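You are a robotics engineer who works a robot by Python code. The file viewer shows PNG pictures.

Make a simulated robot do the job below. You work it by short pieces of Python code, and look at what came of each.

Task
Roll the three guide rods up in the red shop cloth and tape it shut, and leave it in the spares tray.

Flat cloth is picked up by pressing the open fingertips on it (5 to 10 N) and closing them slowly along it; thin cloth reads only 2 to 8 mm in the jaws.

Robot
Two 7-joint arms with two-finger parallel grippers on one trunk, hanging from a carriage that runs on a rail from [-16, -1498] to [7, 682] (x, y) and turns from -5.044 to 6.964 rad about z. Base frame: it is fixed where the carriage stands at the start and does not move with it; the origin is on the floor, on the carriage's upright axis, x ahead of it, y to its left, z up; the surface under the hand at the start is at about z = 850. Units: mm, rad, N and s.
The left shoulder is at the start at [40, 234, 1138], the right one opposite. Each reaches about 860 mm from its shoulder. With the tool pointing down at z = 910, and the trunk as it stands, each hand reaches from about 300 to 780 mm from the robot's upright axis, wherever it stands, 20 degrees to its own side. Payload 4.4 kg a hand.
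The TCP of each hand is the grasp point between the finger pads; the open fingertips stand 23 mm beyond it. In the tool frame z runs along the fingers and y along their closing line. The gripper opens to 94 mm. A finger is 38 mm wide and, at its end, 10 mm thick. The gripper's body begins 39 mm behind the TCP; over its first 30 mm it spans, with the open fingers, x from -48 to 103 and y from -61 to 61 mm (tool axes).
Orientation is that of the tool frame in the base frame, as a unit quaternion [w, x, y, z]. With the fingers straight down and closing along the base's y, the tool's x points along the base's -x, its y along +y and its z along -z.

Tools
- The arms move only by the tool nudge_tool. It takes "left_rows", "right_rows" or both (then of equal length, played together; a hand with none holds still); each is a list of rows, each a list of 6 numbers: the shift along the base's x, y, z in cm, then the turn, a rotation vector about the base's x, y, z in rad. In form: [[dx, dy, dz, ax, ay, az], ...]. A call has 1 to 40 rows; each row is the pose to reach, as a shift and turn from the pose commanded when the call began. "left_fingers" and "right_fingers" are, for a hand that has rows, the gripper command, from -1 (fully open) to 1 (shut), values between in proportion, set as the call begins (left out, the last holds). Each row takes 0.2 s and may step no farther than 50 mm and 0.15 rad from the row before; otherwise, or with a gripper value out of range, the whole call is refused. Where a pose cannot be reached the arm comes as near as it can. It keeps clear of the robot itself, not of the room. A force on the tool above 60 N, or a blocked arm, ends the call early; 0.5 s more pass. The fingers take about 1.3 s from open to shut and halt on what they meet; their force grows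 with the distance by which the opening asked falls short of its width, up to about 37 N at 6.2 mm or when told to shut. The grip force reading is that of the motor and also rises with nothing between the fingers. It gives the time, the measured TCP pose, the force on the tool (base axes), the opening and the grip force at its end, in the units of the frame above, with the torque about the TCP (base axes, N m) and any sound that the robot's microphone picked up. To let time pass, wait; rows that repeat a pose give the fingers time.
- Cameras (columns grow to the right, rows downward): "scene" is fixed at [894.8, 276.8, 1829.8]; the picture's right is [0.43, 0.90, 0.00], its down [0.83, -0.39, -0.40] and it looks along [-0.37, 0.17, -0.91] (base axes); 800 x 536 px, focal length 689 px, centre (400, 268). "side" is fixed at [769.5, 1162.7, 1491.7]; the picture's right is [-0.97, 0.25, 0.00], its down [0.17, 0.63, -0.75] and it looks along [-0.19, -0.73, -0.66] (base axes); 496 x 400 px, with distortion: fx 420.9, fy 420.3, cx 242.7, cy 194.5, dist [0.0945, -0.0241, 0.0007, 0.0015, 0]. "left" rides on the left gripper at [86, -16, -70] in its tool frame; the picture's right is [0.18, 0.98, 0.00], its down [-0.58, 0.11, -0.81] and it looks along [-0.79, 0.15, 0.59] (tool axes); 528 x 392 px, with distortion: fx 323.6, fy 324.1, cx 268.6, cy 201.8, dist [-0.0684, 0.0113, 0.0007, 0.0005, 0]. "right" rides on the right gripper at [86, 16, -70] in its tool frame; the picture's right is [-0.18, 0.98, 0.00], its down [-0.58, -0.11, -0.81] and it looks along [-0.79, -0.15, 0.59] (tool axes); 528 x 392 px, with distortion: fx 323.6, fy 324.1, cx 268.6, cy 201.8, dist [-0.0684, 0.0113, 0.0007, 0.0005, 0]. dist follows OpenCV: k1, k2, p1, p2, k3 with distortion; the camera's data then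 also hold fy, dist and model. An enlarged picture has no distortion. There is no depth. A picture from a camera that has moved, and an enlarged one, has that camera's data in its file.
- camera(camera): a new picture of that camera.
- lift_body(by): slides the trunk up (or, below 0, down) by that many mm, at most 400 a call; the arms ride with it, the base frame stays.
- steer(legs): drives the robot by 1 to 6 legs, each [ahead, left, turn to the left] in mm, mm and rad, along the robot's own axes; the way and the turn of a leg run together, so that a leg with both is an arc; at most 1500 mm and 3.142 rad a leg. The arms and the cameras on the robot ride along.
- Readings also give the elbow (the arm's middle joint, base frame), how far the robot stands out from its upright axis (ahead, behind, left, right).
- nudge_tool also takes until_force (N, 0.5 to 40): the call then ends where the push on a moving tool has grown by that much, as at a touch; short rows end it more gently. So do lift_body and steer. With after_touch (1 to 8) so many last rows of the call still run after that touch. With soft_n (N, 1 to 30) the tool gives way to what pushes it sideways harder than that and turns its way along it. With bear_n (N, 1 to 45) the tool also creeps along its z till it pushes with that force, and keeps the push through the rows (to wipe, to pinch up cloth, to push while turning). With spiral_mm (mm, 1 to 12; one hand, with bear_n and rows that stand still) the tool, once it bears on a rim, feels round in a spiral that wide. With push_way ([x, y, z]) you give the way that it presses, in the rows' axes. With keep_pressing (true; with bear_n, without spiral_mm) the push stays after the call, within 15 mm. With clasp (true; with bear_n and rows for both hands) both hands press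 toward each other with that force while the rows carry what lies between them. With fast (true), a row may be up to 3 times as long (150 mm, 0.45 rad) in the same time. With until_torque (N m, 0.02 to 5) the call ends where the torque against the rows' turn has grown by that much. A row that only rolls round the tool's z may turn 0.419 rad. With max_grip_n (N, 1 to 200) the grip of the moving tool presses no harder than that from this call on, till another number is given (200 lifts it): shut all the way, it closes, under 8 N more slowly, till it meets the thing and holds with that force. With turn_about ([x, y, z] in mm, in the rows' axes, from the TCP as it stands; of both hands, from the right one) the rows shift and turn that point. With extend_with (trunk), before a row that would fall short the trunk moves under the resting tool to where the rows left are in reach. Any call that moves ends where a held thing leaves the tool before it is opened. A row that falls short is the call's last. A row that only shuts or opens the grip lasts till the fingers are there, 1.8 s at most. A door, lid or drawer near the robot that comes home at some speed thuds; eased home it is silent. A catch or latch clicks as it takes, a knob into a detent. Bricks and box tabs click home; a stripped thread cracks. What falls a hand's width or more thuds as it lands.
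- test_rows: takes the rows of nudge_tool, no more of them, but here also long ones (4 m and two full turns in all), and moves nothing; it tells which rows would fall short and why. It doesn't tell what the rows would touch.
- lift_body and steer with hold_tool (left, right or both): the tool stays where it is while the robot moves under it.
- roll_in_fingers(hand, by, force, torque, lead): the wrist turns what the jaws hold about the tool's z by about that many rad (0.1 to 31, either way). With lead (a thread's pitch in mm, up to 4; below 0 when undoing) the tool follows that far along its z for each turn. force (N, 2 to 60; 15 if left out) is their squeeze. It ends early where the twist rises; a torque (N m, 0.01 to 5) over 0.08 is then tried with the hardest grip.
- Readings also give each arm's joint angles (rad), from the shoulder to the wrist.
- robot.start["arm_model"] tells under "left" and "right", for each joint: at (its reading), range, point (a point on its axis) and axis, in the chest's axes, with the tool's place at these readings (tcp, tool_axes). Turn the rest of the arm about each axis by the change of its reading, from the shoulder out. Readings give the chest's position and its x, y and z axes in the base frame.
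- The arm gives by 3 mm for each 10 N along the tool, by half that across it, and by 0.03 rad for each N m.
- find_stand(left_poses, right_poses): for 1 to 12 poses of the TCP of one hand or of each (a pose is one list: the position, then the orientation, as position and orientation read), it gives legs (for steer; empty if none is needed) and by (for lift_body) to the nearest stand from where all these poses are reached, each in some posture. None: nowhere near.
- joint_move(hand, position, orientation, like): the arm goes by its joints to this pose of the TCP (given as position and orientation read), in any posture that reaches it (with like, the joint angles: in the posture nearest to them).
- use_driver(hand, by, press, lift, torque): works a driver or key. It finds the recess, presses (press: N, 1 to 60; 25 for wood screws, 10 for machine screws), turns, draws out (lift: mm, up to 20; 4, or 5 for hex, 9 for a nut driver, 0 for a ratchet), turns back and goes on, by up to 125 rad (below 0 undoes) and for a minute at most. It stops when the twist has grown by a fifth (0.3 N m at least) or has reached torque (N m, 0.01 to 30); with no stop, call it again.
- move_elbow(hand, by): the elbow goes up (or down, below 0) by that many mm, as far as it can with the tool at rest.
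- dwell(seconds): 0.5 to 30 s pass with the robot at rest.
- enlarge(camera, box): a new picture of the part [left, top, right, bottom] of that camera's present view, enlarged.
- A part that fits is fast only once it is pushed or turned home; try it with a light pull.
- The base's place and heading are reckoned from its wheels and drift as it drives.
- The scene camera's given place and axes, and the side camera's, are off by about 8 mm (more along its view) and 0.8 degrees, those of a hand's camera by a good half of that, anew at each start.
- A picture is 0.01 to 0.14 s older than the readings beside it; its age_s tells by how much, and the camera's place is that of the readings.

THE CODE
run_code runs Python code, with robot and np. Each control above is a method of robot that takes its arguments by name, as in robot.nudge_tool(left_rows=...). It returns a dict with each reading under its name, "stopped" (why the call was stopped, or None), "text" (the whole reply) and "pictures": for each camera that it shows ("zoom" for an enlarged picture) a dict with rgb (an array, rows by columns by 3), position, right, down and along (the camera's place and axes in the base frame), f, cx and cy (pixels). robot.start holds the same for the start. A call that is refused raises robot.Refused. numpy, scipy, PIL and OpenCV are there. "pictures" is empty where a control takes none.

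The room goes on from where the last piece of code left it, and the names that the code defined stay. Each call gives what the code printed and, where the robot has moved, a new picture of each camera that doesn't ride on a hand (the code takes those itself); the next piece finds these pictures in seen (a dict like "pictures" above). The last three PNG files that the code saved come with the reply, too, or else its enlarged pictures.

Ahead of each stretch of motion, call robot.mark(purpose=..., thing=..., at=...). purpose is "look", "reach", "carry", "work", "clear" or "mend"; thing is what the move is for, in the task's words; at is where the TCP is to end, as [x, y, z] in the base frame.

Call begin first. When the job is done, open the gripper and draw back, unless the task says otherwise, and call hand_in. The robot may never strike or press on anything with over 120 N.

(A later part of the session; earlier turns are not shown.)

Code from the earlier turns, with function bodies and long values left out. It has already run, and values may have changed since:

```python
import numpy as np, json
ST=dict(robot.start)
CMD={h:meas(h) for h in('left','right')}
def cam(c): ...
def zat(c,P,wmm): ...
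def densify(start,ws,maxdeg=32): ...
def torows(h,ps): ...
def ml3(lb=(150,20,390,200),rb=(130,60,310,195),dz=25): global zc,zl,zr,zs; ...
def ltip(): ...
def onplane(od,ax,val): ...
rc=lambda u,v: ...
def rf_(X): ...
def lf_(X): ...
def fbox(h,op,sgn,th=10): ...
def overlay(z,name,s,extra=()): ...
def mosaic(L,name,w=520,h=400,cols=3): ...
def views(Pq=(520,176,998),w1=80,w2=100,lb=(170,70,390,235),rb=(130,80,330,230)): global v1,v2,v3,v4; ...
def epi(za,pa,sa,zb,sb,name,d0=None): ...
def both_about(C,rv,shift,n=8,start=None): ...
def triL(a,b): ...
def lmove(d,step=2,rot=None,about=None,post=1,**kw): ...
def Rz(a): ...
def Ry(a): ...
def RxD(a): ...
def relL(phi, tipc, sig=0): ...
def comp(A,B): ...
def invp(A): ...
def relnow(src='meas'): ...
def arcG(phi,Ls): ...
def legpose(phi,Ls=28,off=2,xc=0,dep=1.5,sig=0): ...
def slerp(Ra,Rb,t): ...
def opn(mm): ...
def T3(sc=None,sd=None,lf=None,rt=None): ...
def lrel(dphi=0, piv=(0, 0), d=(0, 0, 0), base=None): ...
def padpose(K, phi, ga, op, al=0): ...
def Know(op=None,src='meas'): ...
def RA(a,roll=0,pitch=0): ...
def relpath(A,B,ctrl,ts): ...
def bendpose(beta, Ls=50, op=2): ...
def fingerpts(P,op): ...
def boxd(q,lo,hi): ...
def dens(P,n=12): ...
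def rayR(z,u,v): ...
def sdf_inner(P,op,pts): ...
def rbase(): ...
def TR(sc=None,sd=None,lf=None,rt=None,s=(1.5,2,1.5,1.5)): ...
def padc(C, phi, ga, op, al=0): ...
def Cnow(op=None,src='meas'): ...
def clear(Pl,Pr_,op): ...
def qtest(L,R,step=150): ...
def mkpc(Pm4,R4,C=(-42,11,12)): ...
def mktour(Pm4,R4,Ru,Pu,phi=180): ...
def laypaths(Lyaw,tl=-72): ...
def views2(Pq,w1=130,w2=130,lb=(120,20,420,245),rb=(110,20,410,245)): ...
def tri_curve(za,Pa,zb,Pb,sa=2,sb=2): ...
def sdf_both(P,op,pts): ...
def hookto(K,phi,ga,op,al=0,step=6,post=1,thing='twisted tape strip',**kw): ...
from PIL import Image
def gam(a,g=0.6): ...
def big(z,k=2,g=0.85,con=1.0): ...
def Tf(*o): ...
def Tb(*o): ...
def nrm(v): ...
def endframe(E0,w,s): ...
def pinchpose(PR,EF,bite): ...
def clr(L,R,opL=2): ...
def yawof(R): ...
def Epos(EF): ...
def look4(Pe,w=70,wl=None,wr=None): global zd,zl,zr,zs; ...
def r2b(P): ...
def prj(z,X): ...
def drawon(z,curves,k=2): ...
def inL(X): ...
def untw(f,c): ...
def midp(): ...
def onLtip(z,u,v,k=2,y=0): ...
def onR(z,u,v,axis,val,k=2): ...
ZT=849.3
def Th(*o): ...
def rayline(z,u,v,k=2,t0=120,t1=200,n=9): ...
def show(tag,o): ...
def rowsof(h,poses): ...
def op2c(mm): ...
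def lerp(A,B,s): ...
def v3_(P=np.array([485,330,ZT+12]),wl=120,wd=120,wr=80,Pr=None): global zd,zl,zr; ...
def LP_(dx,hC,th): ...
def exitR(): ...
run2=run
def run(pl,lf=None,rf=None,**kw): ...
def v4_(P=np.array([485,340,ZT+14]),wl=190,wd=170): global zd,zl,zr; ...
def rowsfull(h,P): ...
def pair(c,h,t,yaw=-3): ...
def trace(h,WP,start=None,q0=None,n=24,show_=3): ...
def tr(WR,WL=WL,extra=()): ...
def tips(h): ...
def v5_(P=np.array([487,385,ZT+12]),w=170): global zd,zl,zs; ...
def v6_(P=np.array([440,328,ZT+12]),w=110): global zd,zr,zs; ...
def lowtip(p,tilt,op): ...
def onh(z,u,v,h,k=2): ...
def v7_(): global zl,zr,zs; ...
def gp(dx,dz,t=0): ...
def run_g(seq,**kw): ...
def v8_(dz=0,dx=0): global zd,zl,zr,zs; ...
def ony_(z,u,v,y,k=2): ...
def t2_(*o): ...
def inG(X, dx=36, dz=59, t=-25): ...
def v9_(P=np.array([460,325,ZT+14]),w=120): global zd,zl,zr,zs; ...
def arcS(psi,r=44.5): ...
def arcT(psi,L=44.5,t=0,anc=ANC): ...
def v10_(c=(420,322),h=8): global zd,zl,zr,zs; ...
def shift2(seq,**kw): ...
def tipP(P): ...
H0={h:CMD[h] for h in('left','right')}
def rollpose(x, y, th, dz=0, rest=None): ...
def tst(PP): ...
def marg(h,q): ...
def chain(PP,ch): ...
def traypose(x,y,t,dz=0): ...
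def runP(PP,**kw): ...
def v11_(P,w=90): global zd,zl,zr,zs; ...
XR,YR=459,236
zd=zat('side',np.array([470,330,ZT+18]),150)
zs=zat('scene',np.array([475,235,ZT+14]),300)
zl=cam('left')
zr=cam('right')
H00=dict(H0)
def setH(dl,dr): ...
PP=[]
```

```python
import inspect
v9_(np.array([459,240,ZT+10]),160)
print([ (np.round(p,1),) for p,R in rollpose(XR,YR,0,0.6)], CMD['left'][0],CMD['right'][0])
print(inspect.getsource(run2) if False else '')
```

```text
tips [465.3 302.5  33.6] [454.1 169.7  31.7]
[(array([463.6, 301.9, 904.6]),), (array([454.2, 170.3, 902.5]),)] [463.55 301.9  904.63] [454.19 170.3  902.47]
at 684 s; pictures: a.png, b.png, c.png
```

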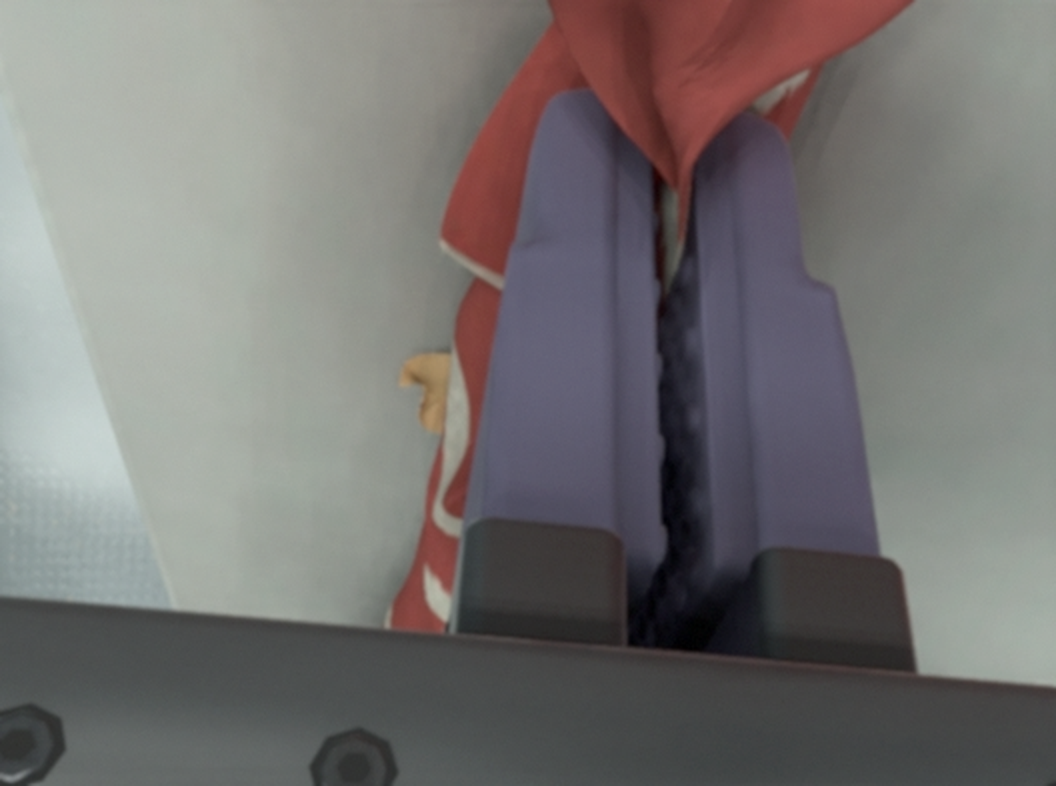

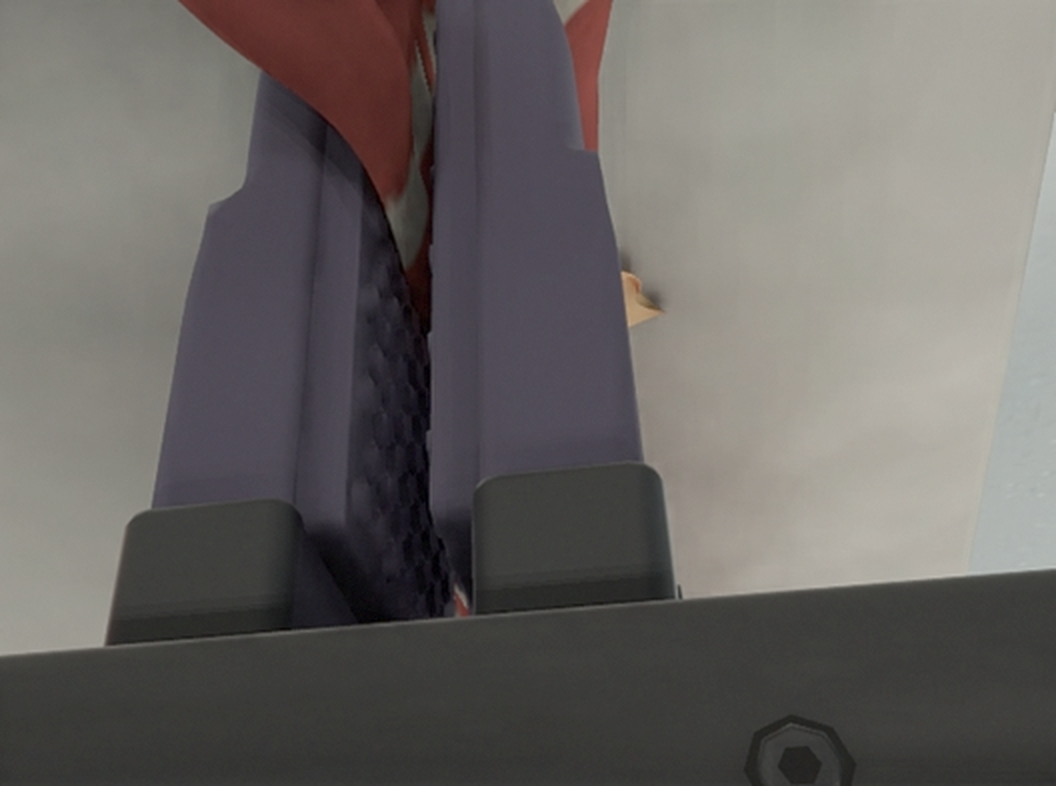

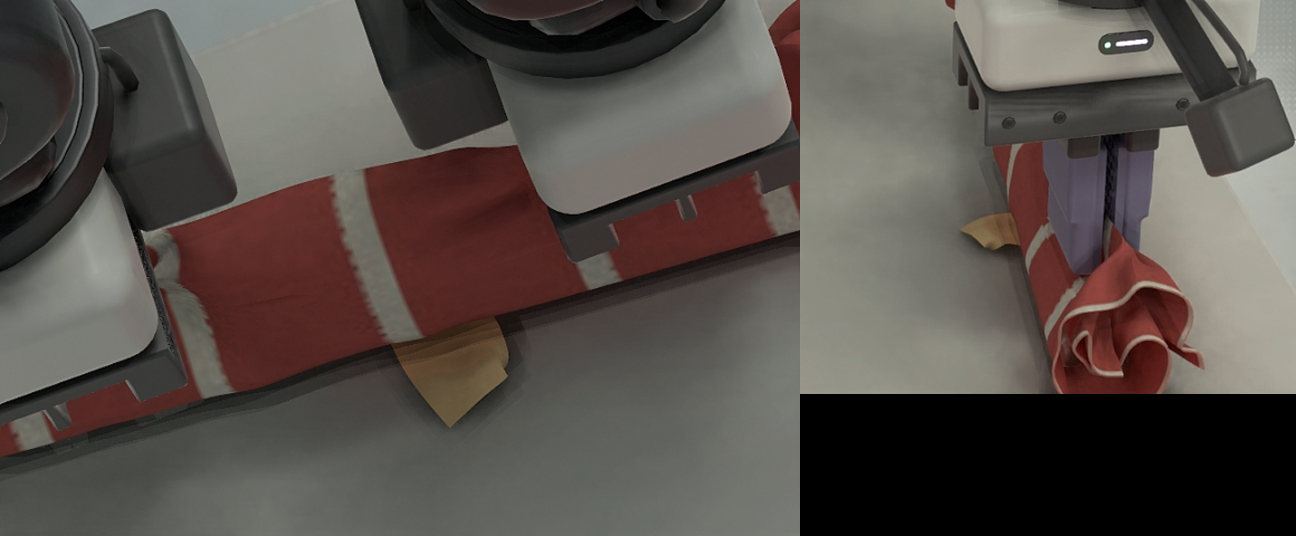

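```python
PP=[rollpose(XR,YR,t,0.6) for t in np.arange(-5,-51,-5)]
print(tst(PP))
robot.mark(purpose='work',thing='tape on the roll',at=[float(v) for v in PP[-1][0][0].round()])
r=runP(PP,until_force=11)
print(r['stopped'],ST['left_opening'] if 'left_opening' in ST else '', ST['right_opening'] if 'right_opening' in ST else '')
v9_(np.array([450,240,ZT+10]),160)
```

```text
every row is in reach
t 689.6 stopped None
  left [418.1, 306.8, 894.2] [0.313, 0.661, 0.62, 0.283] F [-0.9, 0.9, -2.8] T [0.05, 0.14, -0.03] open 2.5 g 36.8
  right [409.0, 174.5, 893.9] [0.281, -0.621, 0.659, -0.317] F [0.3, 0.2, -2.2] T [0.01, 0.09, -0.08] open 3.3 g 38.1
None None [435.6 305.4  30.1] [426.6 172.9  29.9]
None 2.5 3.3
tips [435.6 305.4  30.1] [426.6 172.9  29.9]
at 690 s; pictures: scene, side, a.png, b.png, c.png
```

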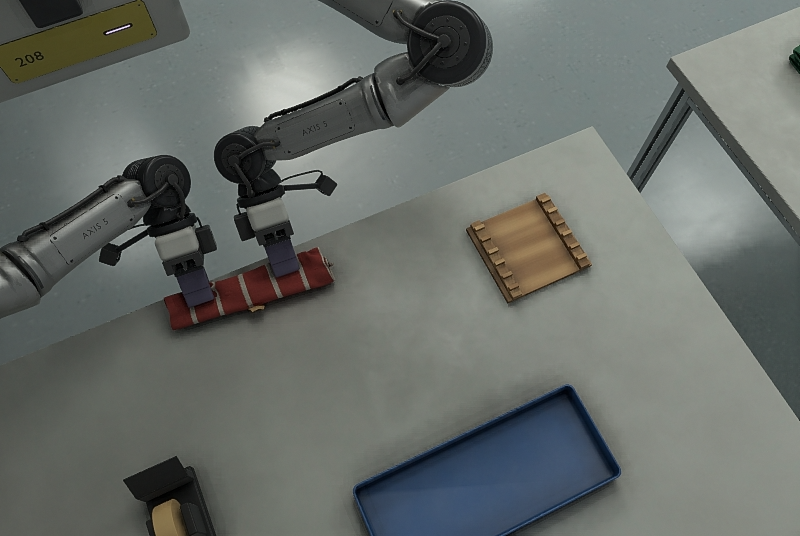

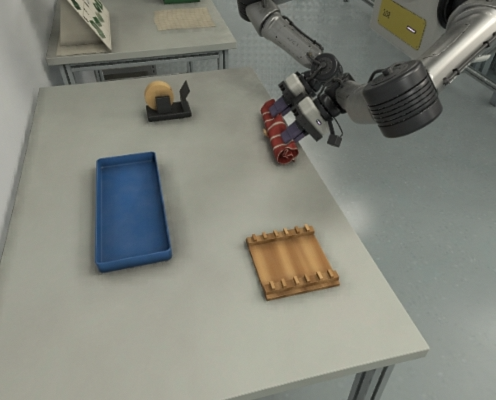

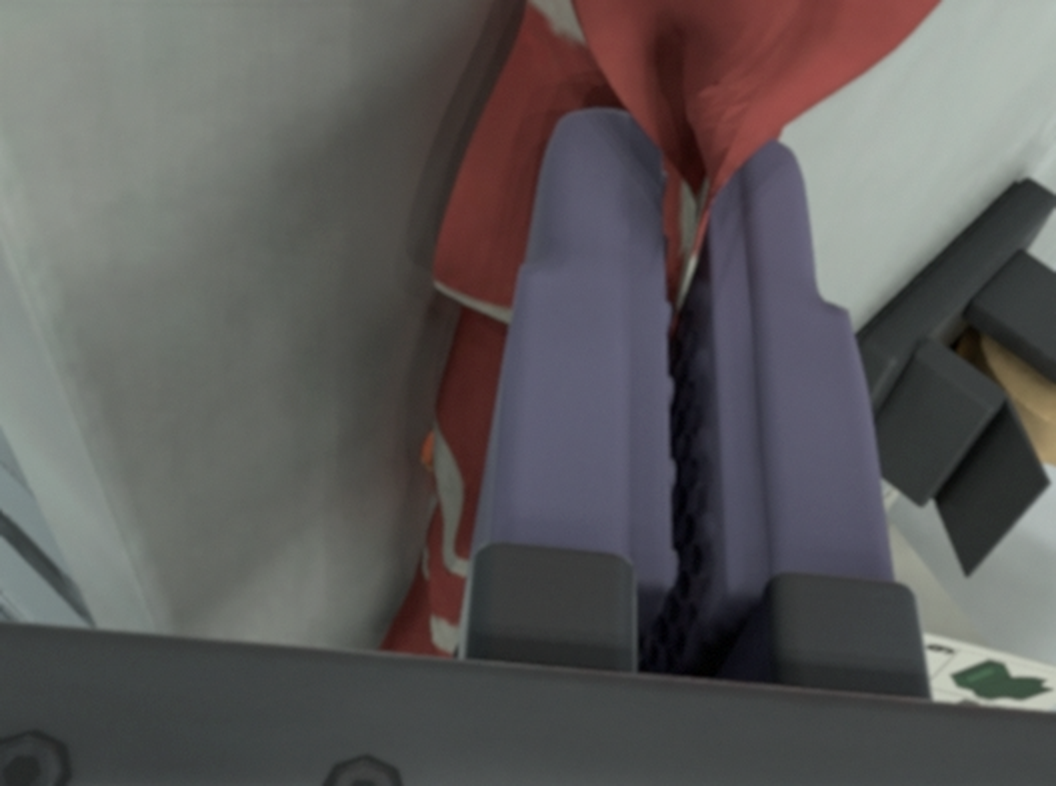

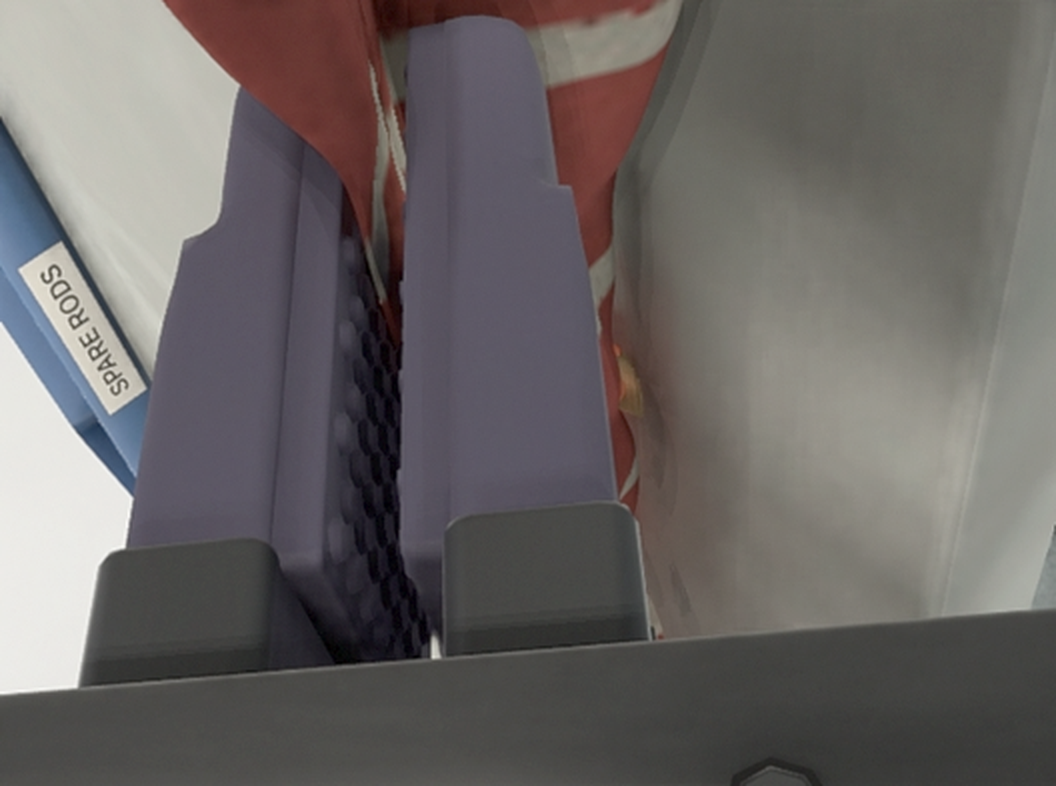

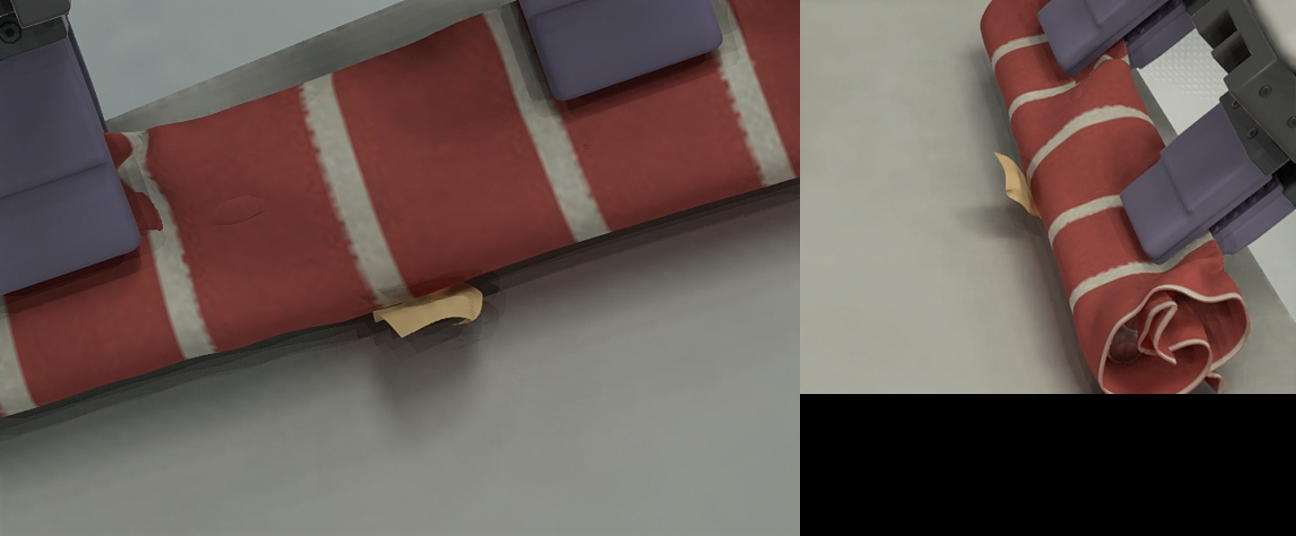

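```python
v11_((465,243,12),70)
zr=zat('right',np.array([435,240,ZT+8]),70)
big(zr,2,0.7).save('a.png')
```

```text
at 696 s; pictures: b.png, c.png, a.png
```

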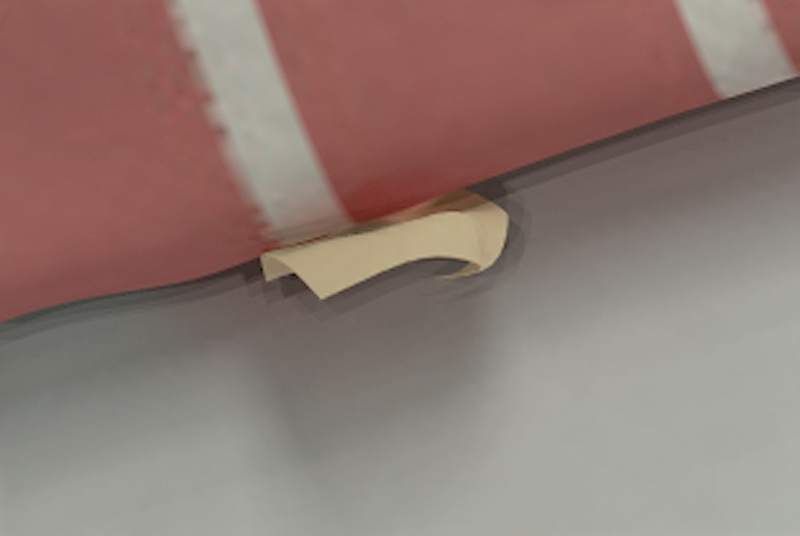

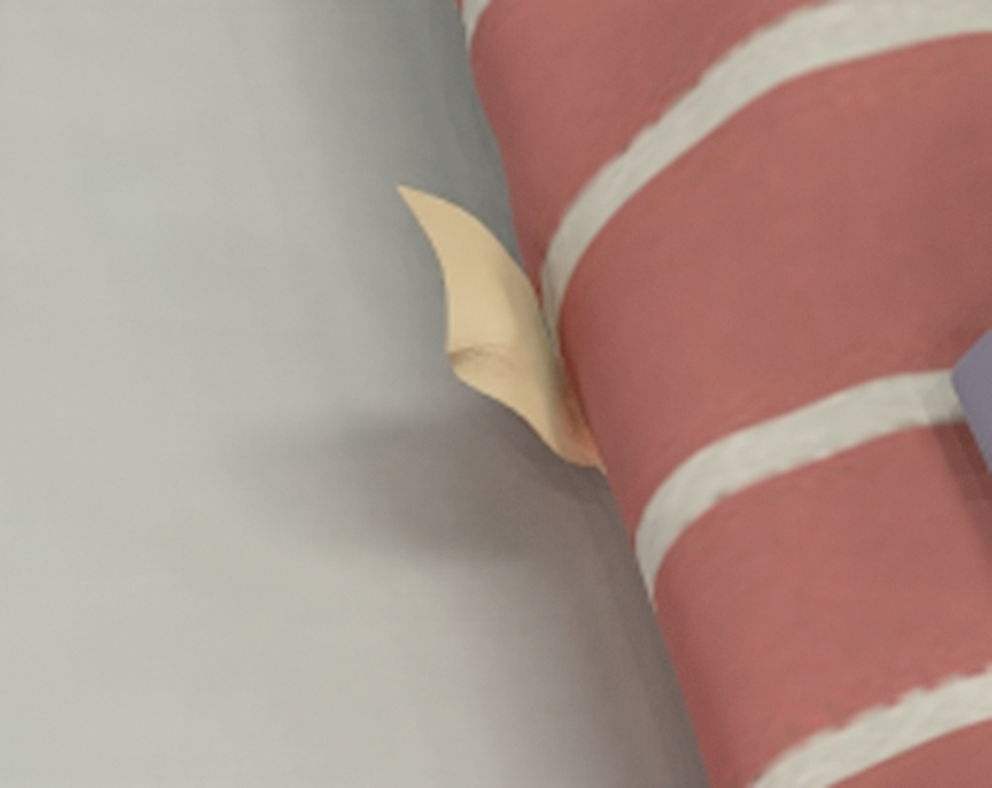

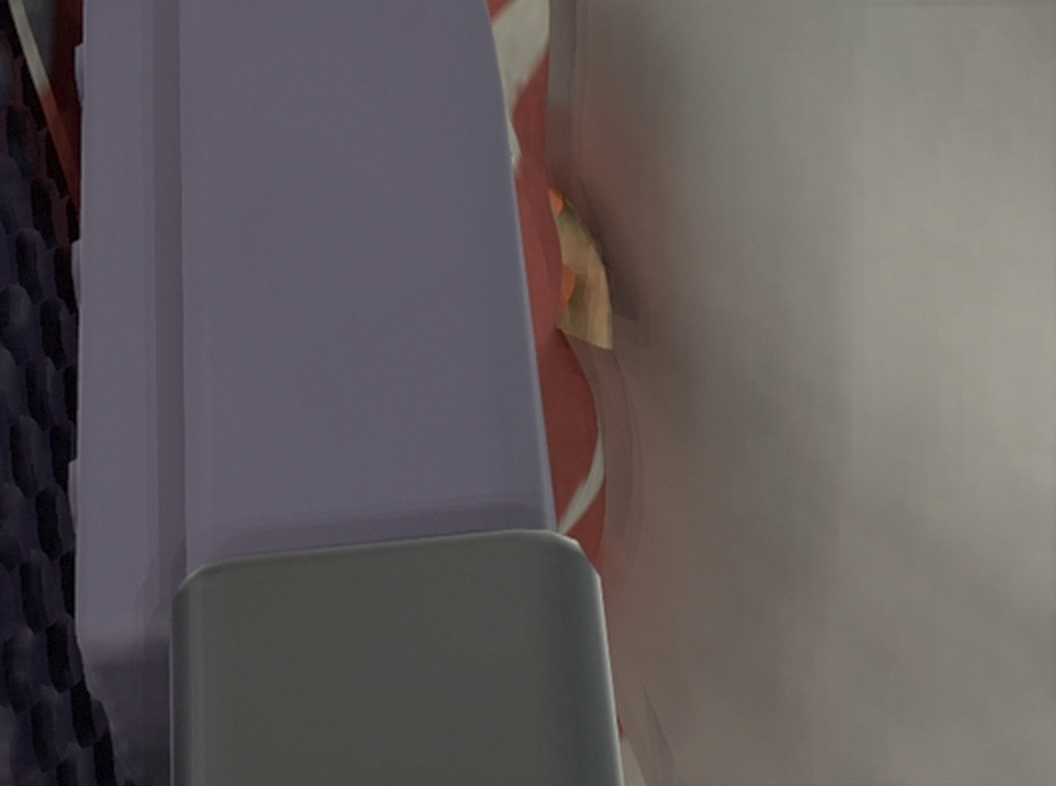

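```python
print(t2_((zs,323,298,1),(zd,400,187,2)))
print(t2_((zs,440,279,1),(zd,450,352,2)))
print(t2_((zs,480,270,1),(zd,455,375,2)))
print(t2_((zs,505,220,1),(zd,570,462,2)))
print(t2_((zs,261,255,1),(zd,500,245,2)))
```

```text
(array([473. , 235.4,  31.7]), [0.3, 0.3])
(array([471.3, 245.9,  21.2]), [0.3, 0.3])
(array([472.1, 249.8,  21.3]), [0.2, 0.2])
(array([463.5, 253.7,  13. ]), [0.7, 0.7])
(array([462. , 231.1,  21.6]), [0.6, 0.6])
at 696 s; pictures: none, as the robot has not moved
```

```python
PP=[rollpose(XR,YR,t,dz) for t,dz in [(-53,-0.6),(-57,-1.8),(-61,-2.8),(-65,-3.5),(-68,-4),(-68,-4),(-68,-4)]]
print(tst(PP))
robot.mark(purpose='work',thing='tape on the roll',at=[float(v) for v in PP[-1][0][0].round()])
r=runP(PP,until_force=10)
print(r['stopped'],ST['left_opening'], ST['right_opening'])
v9_(np.array([445,240,ZT+10]),130)
```

```text
every row is in reach
t 701.3 stopped None
  left [405.7, 308.1, 877.6] [0.413, 0.605, 0.567, 0.377] F [-1.6, -0.2, -1.9] T [0.05, 0.1, -0.03] open 2.3 g 36.7
  right [395.5, 174.4, 880.4] [0.376, -0.566, 0.603, -0.418] F [0.5, 0.0, 0.5] T [0.04, 0.02, 0.0] open 3.3 g 37.2
[-0.4, -0.22, -2.4] [0.09, 0.26, -0.01] [427.  306.4  19.7] [416.8 172.6  22.6]
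None 2.3 3.3
tips [427.  306.4  19.7] [416.8 172.6  22.6]
at 702 s; pictures: scene, side, a.png, b.png, c.png
```

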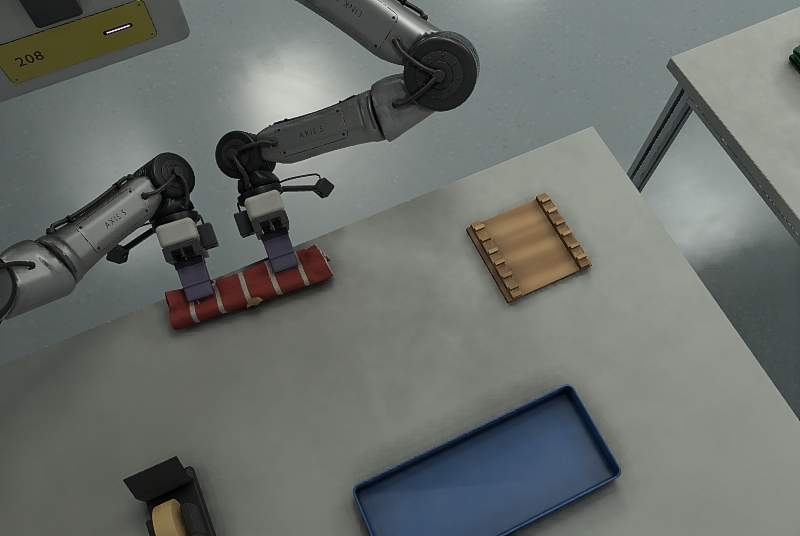

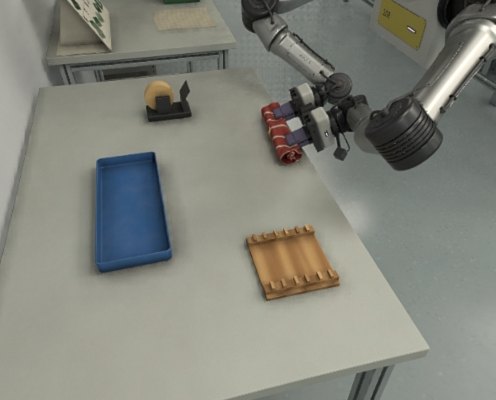

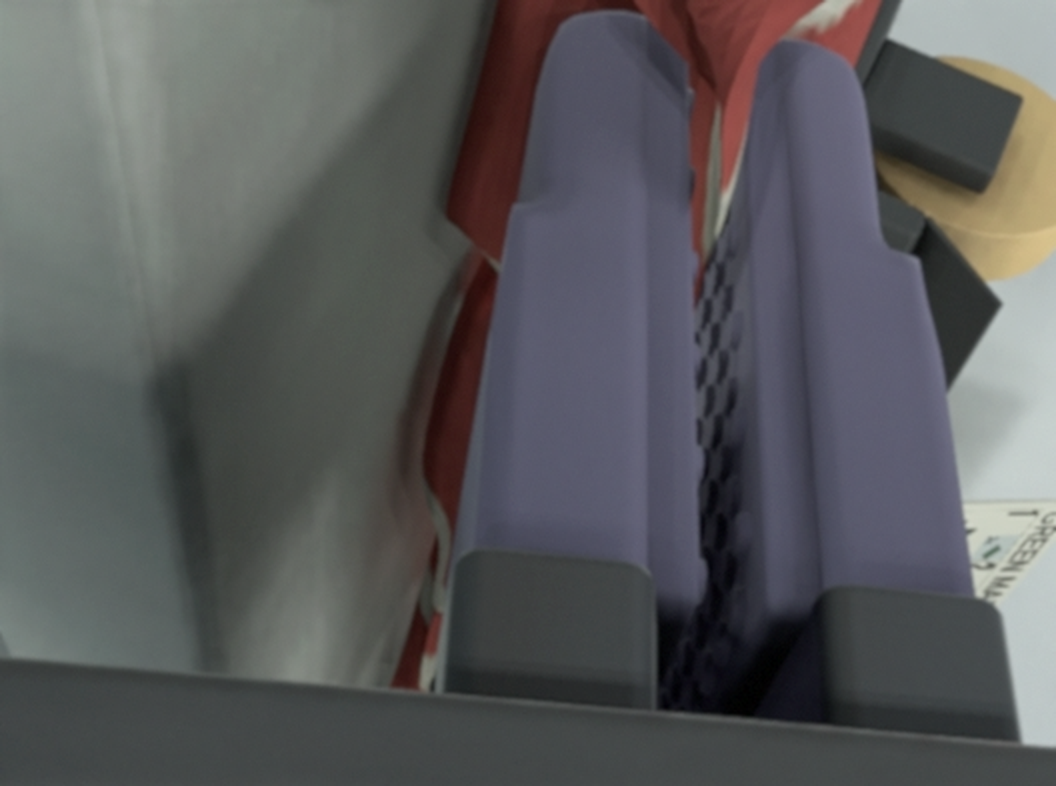

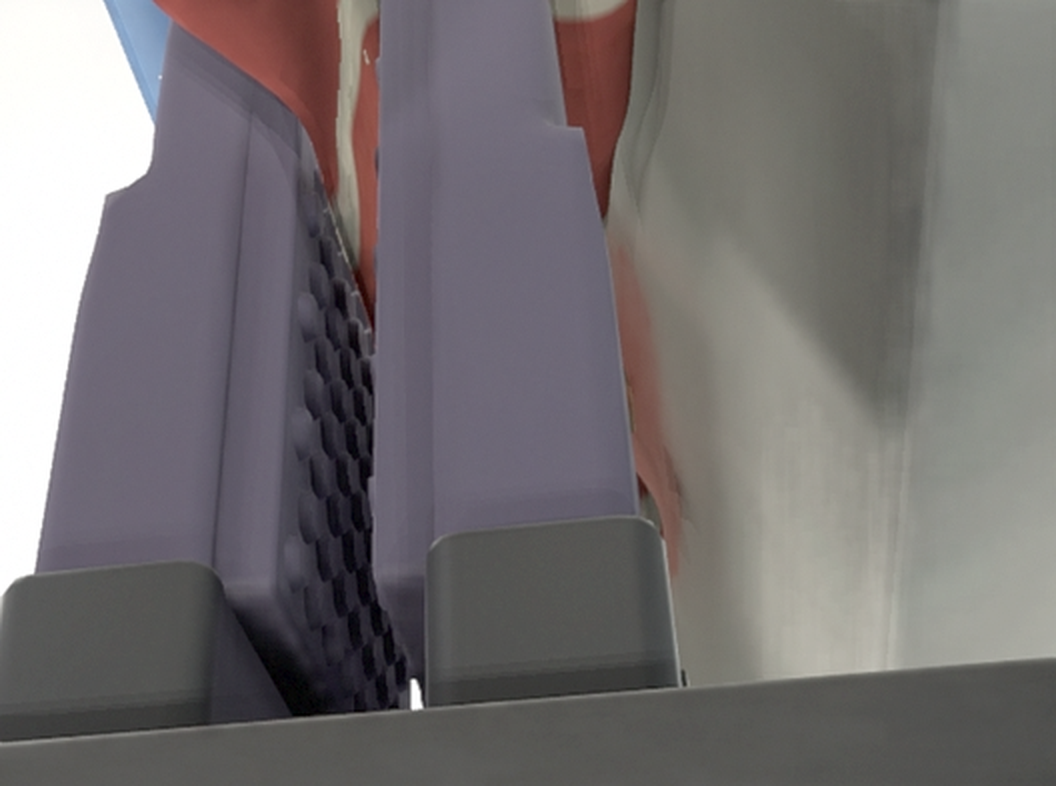

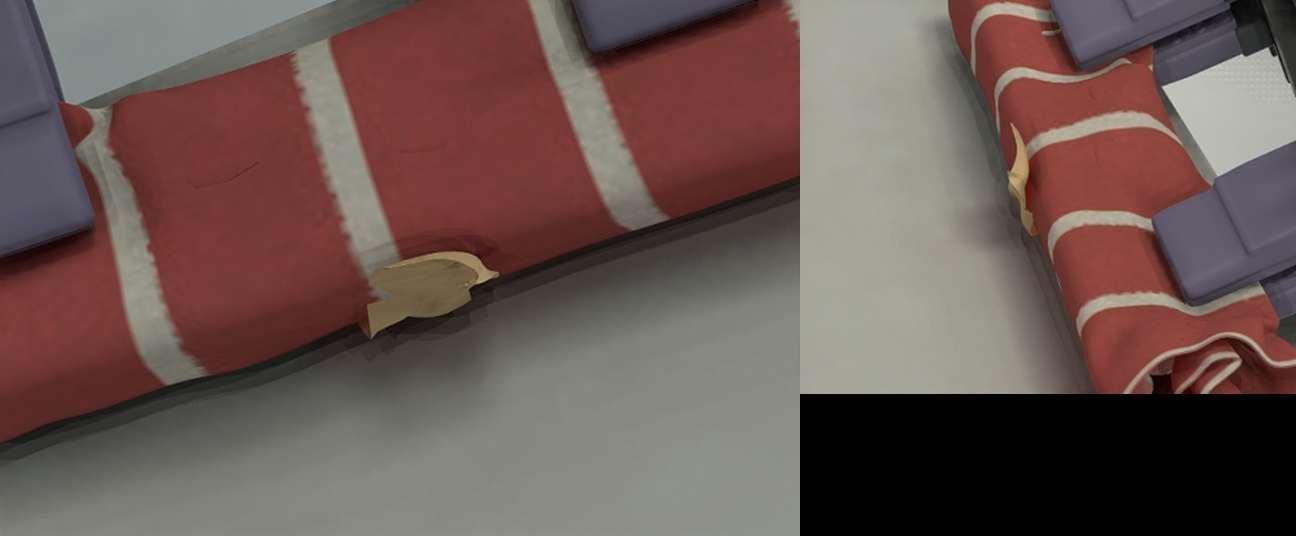

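```python
v11_((455,243,15),60)
zd2=zat('side',np.array([450,360,ZT+15]),110); big(zd2,2,0.6).save('a.png')
```

```text
at 707 s; pictures: b.png, c.png, a.png
```

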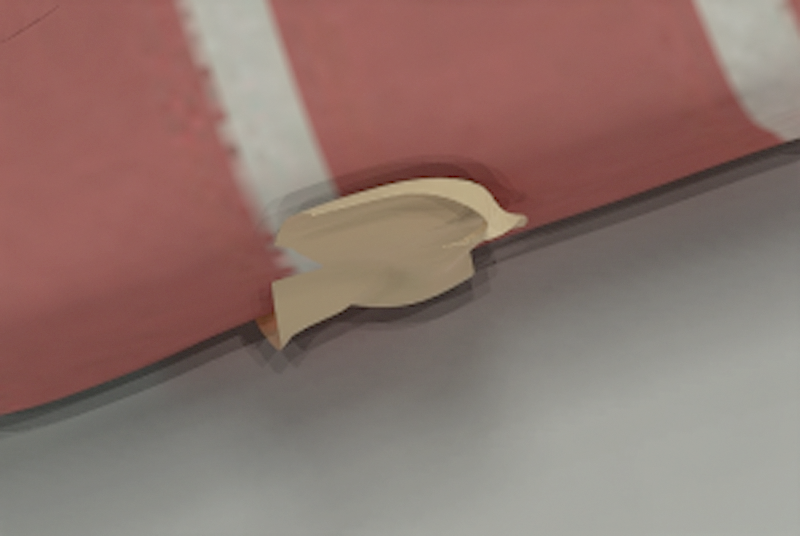

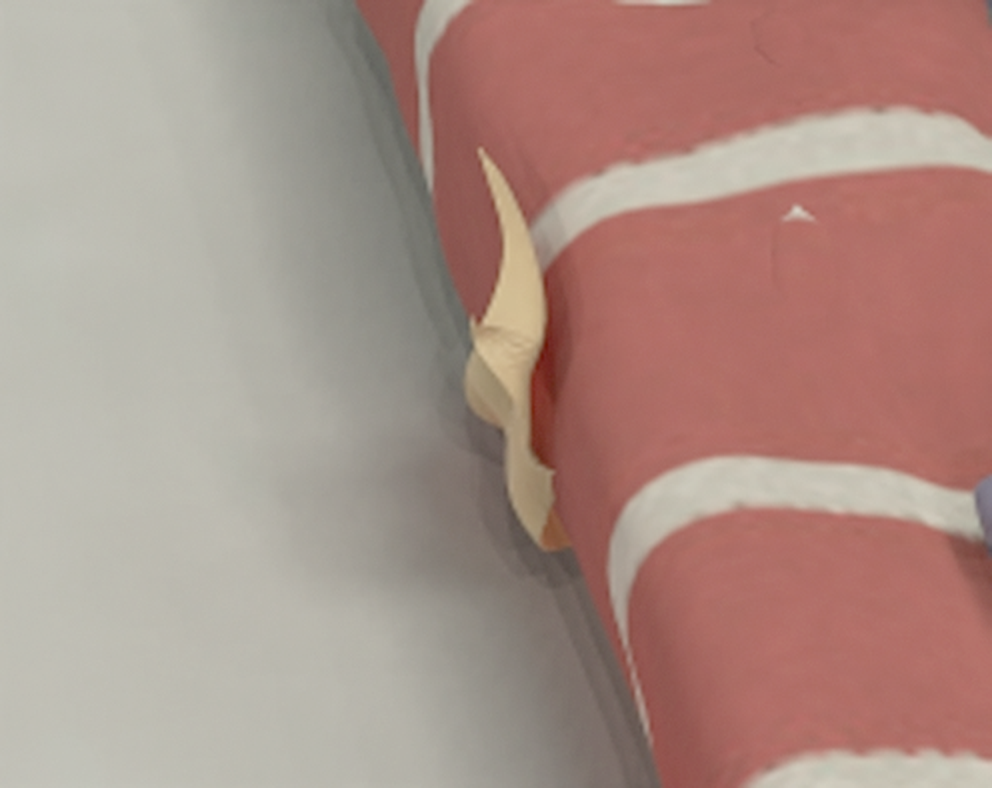

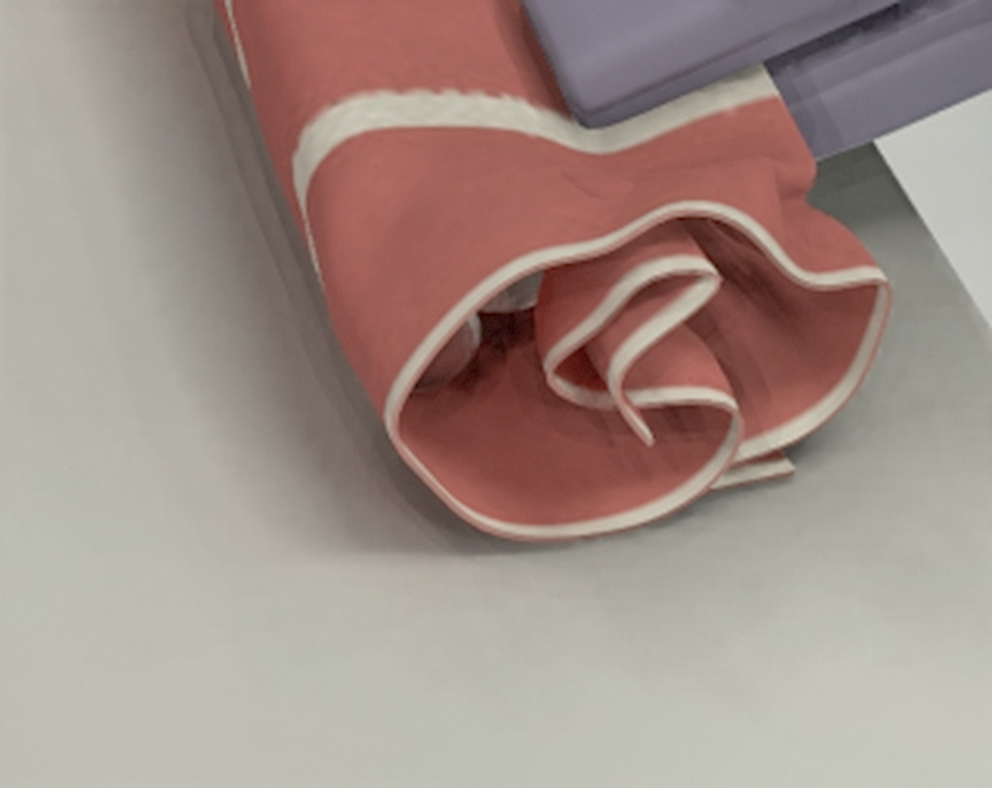

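```python
ts=[-65,-60,-54,-48,-42,-36,-30,-24,-18,-12,-6,0]
dzs=np.interp(ts,[-68,-50,-25,0],[-4,-2.5,-1,-0.5])
PP=[rollpose(XR,YR,t,dz) for t,dz in zip(ts,dzs)]
robot.mark(purpose='work',thing='tape on the roll',at=[float(v) for v in PP[-1][0][0].round()])
r=runP(PP,until_force=10)
print(r['stopped'])
if r['stopped'] is None:
    r=shift2([(0,0,-1.0*k) for k in range(1,7)]+[(0,0,-6)]*2,until_force=9)
    print(r['stopped'])
v9_(np.array([459,240,ZT+10]),160)
```

```text
t 710.2 stopped None
  left [464.5, 302.2, 905.8] [-0.001, 0.73, 0.684, 0.001] F [-0.9, 0.0, 0.3] T [0.04, 0.0, -0.02] open 2.3 g 36.3
  right [451.8, 170.8, 903.5] [-0.001, -0.688, 0.726, -0.004] F [0.6, -0.4, 1.4] T [0.02, -0.05, -0.06] open 3.3 g 37.5
None None [464.5 302.3  33.5] [451.9 170.6  31.2]
None
t 712.1 stopped stopped in row 6 (left hand): the force on the tool changed by as much as was asked; the commanded pose now lies on the row's line, as far along as the tool got
  left [464.6, 301.9, 905.3] [0.0, 0.73, 0.684, 0.001] F [-0.2, 0.7, 0.5] T [0.02, -0.03, 0.0] open 2.3 g 37.6
  right [452.6, 169.9, 903.5] [-0.001, -0.687, 0.726, -0.004] F [1.0, 1.1, -1.1] T [0.04, -0.04, -0.12] open 3.3 g 37.4
None None [464.6 301.9  33. ] [452.7 169.7  31.2]
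stopped in row 6 (left hand): the force on the tool changed by as much as was asked; the commanded pose now lies on the row's line, as far along as the tool got
tips [464.6 301.9  33. ] [452.7 169.7  31.2]
at 712 s; pictures: scene, side, a.png, b.png, c.png
```

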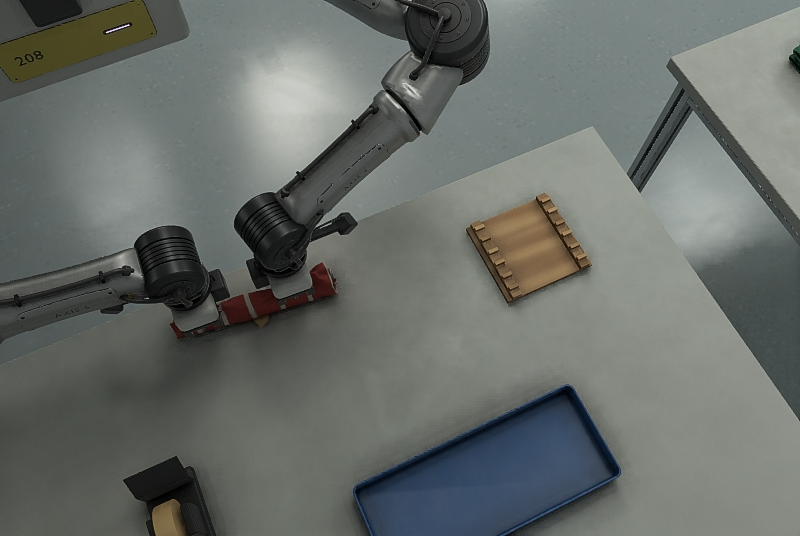

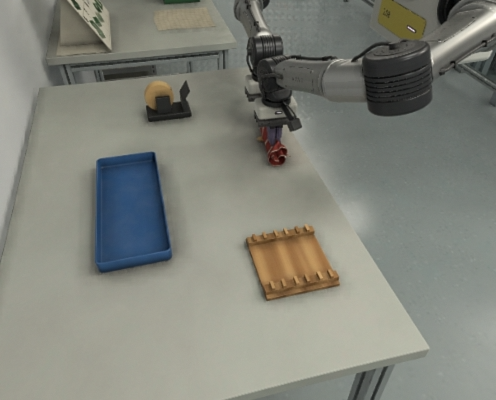

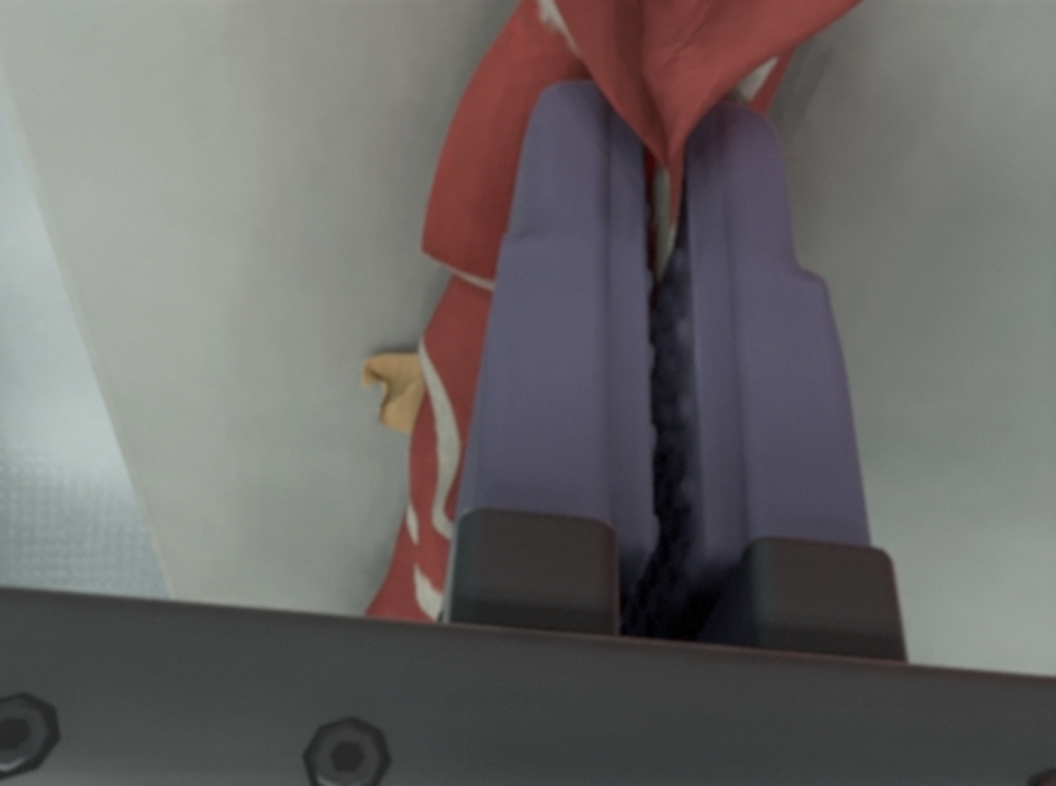

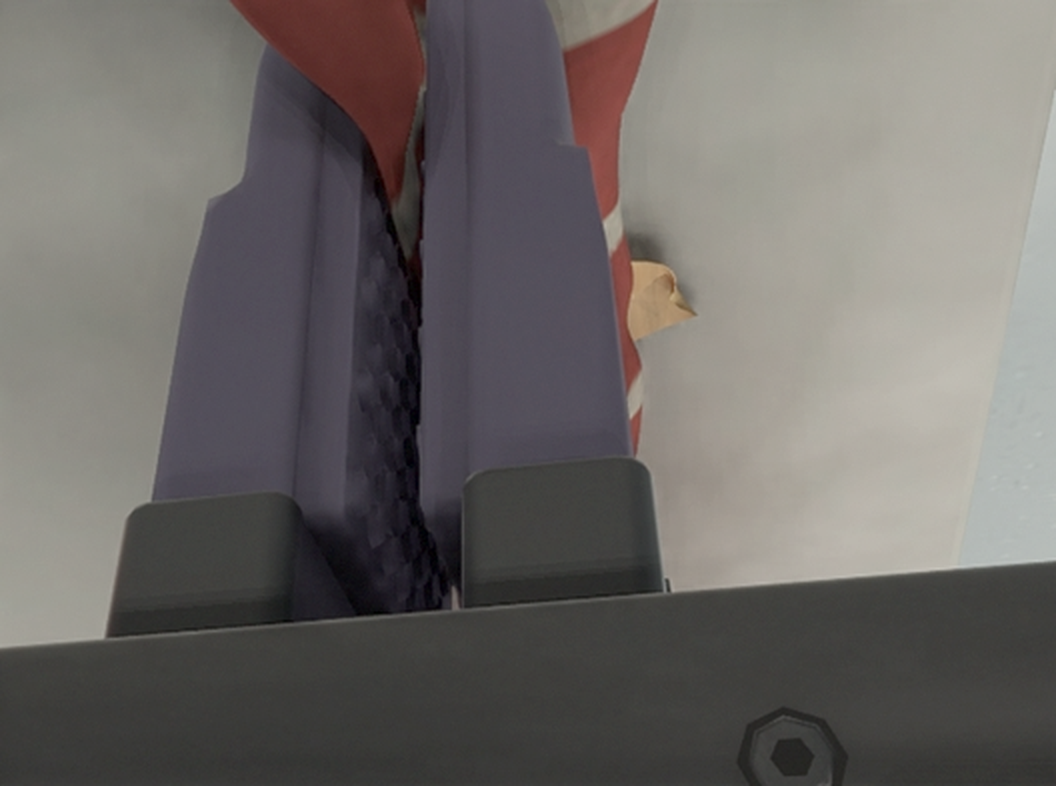

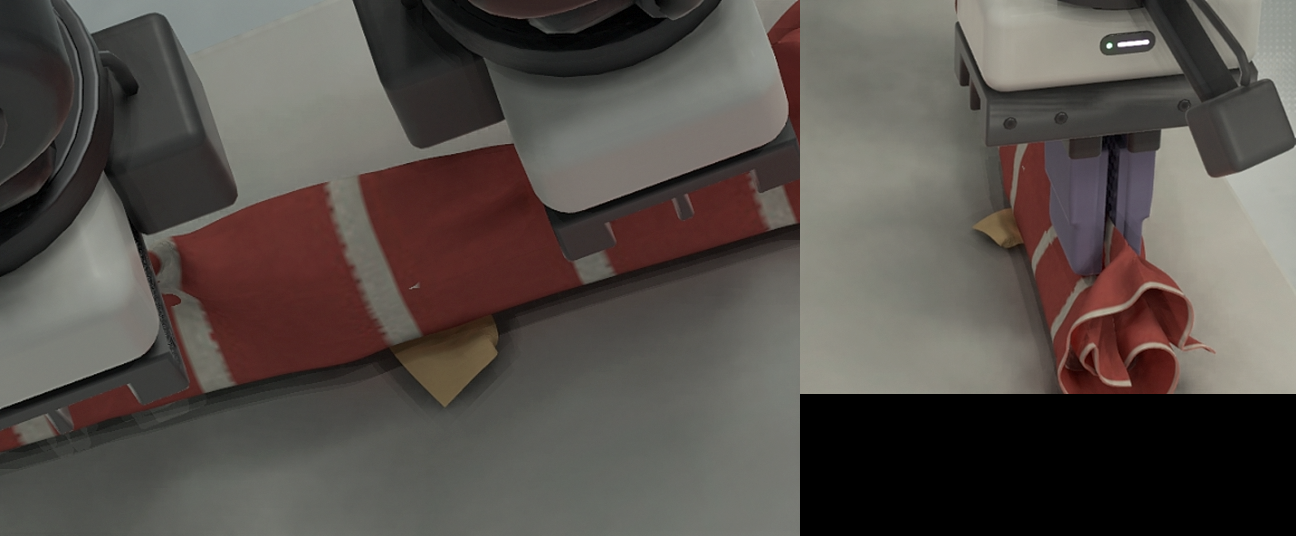

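```python
PP=[rollpose(XR,YR,0,dz) for dz in (0.5,2,4,6.5,9,12,15,18,20,20,20)]
robot.mark(purpose='carry',thing='taped roll',at=[float(v) for v in PP[-1][0][0].round()])
r=runP(PP)
v9_(np.array([459,240,ZT+25]),160)
```

```text
t 714.5 stopped None
  left [465.2, 302.5, 922.4] [-0.001, 0.73, 0.684, 0.001] F [-1.2, -2.0, -4.3] T [0.01, 0.0, 0.0] open 2.3 g 37.0
  right [452.5, 169.8, 922.3] [-0.001, -0.687, 0.726, -0.004] F [1.4, 1.0, -3.3] T [0.0, -0.07, -0.08] open 3.3 g 36.7
[-0.52, -0.88, -3.89] [1.56, 1.05, -3.24] [465.2 302.6  50.1] [452.6 169.6  50. ]
tips [465.2 302.6  50.1] [452.6 169.6  50. ]
at 715 s; pictures: scene, side, a.png, b.png, c.png
```

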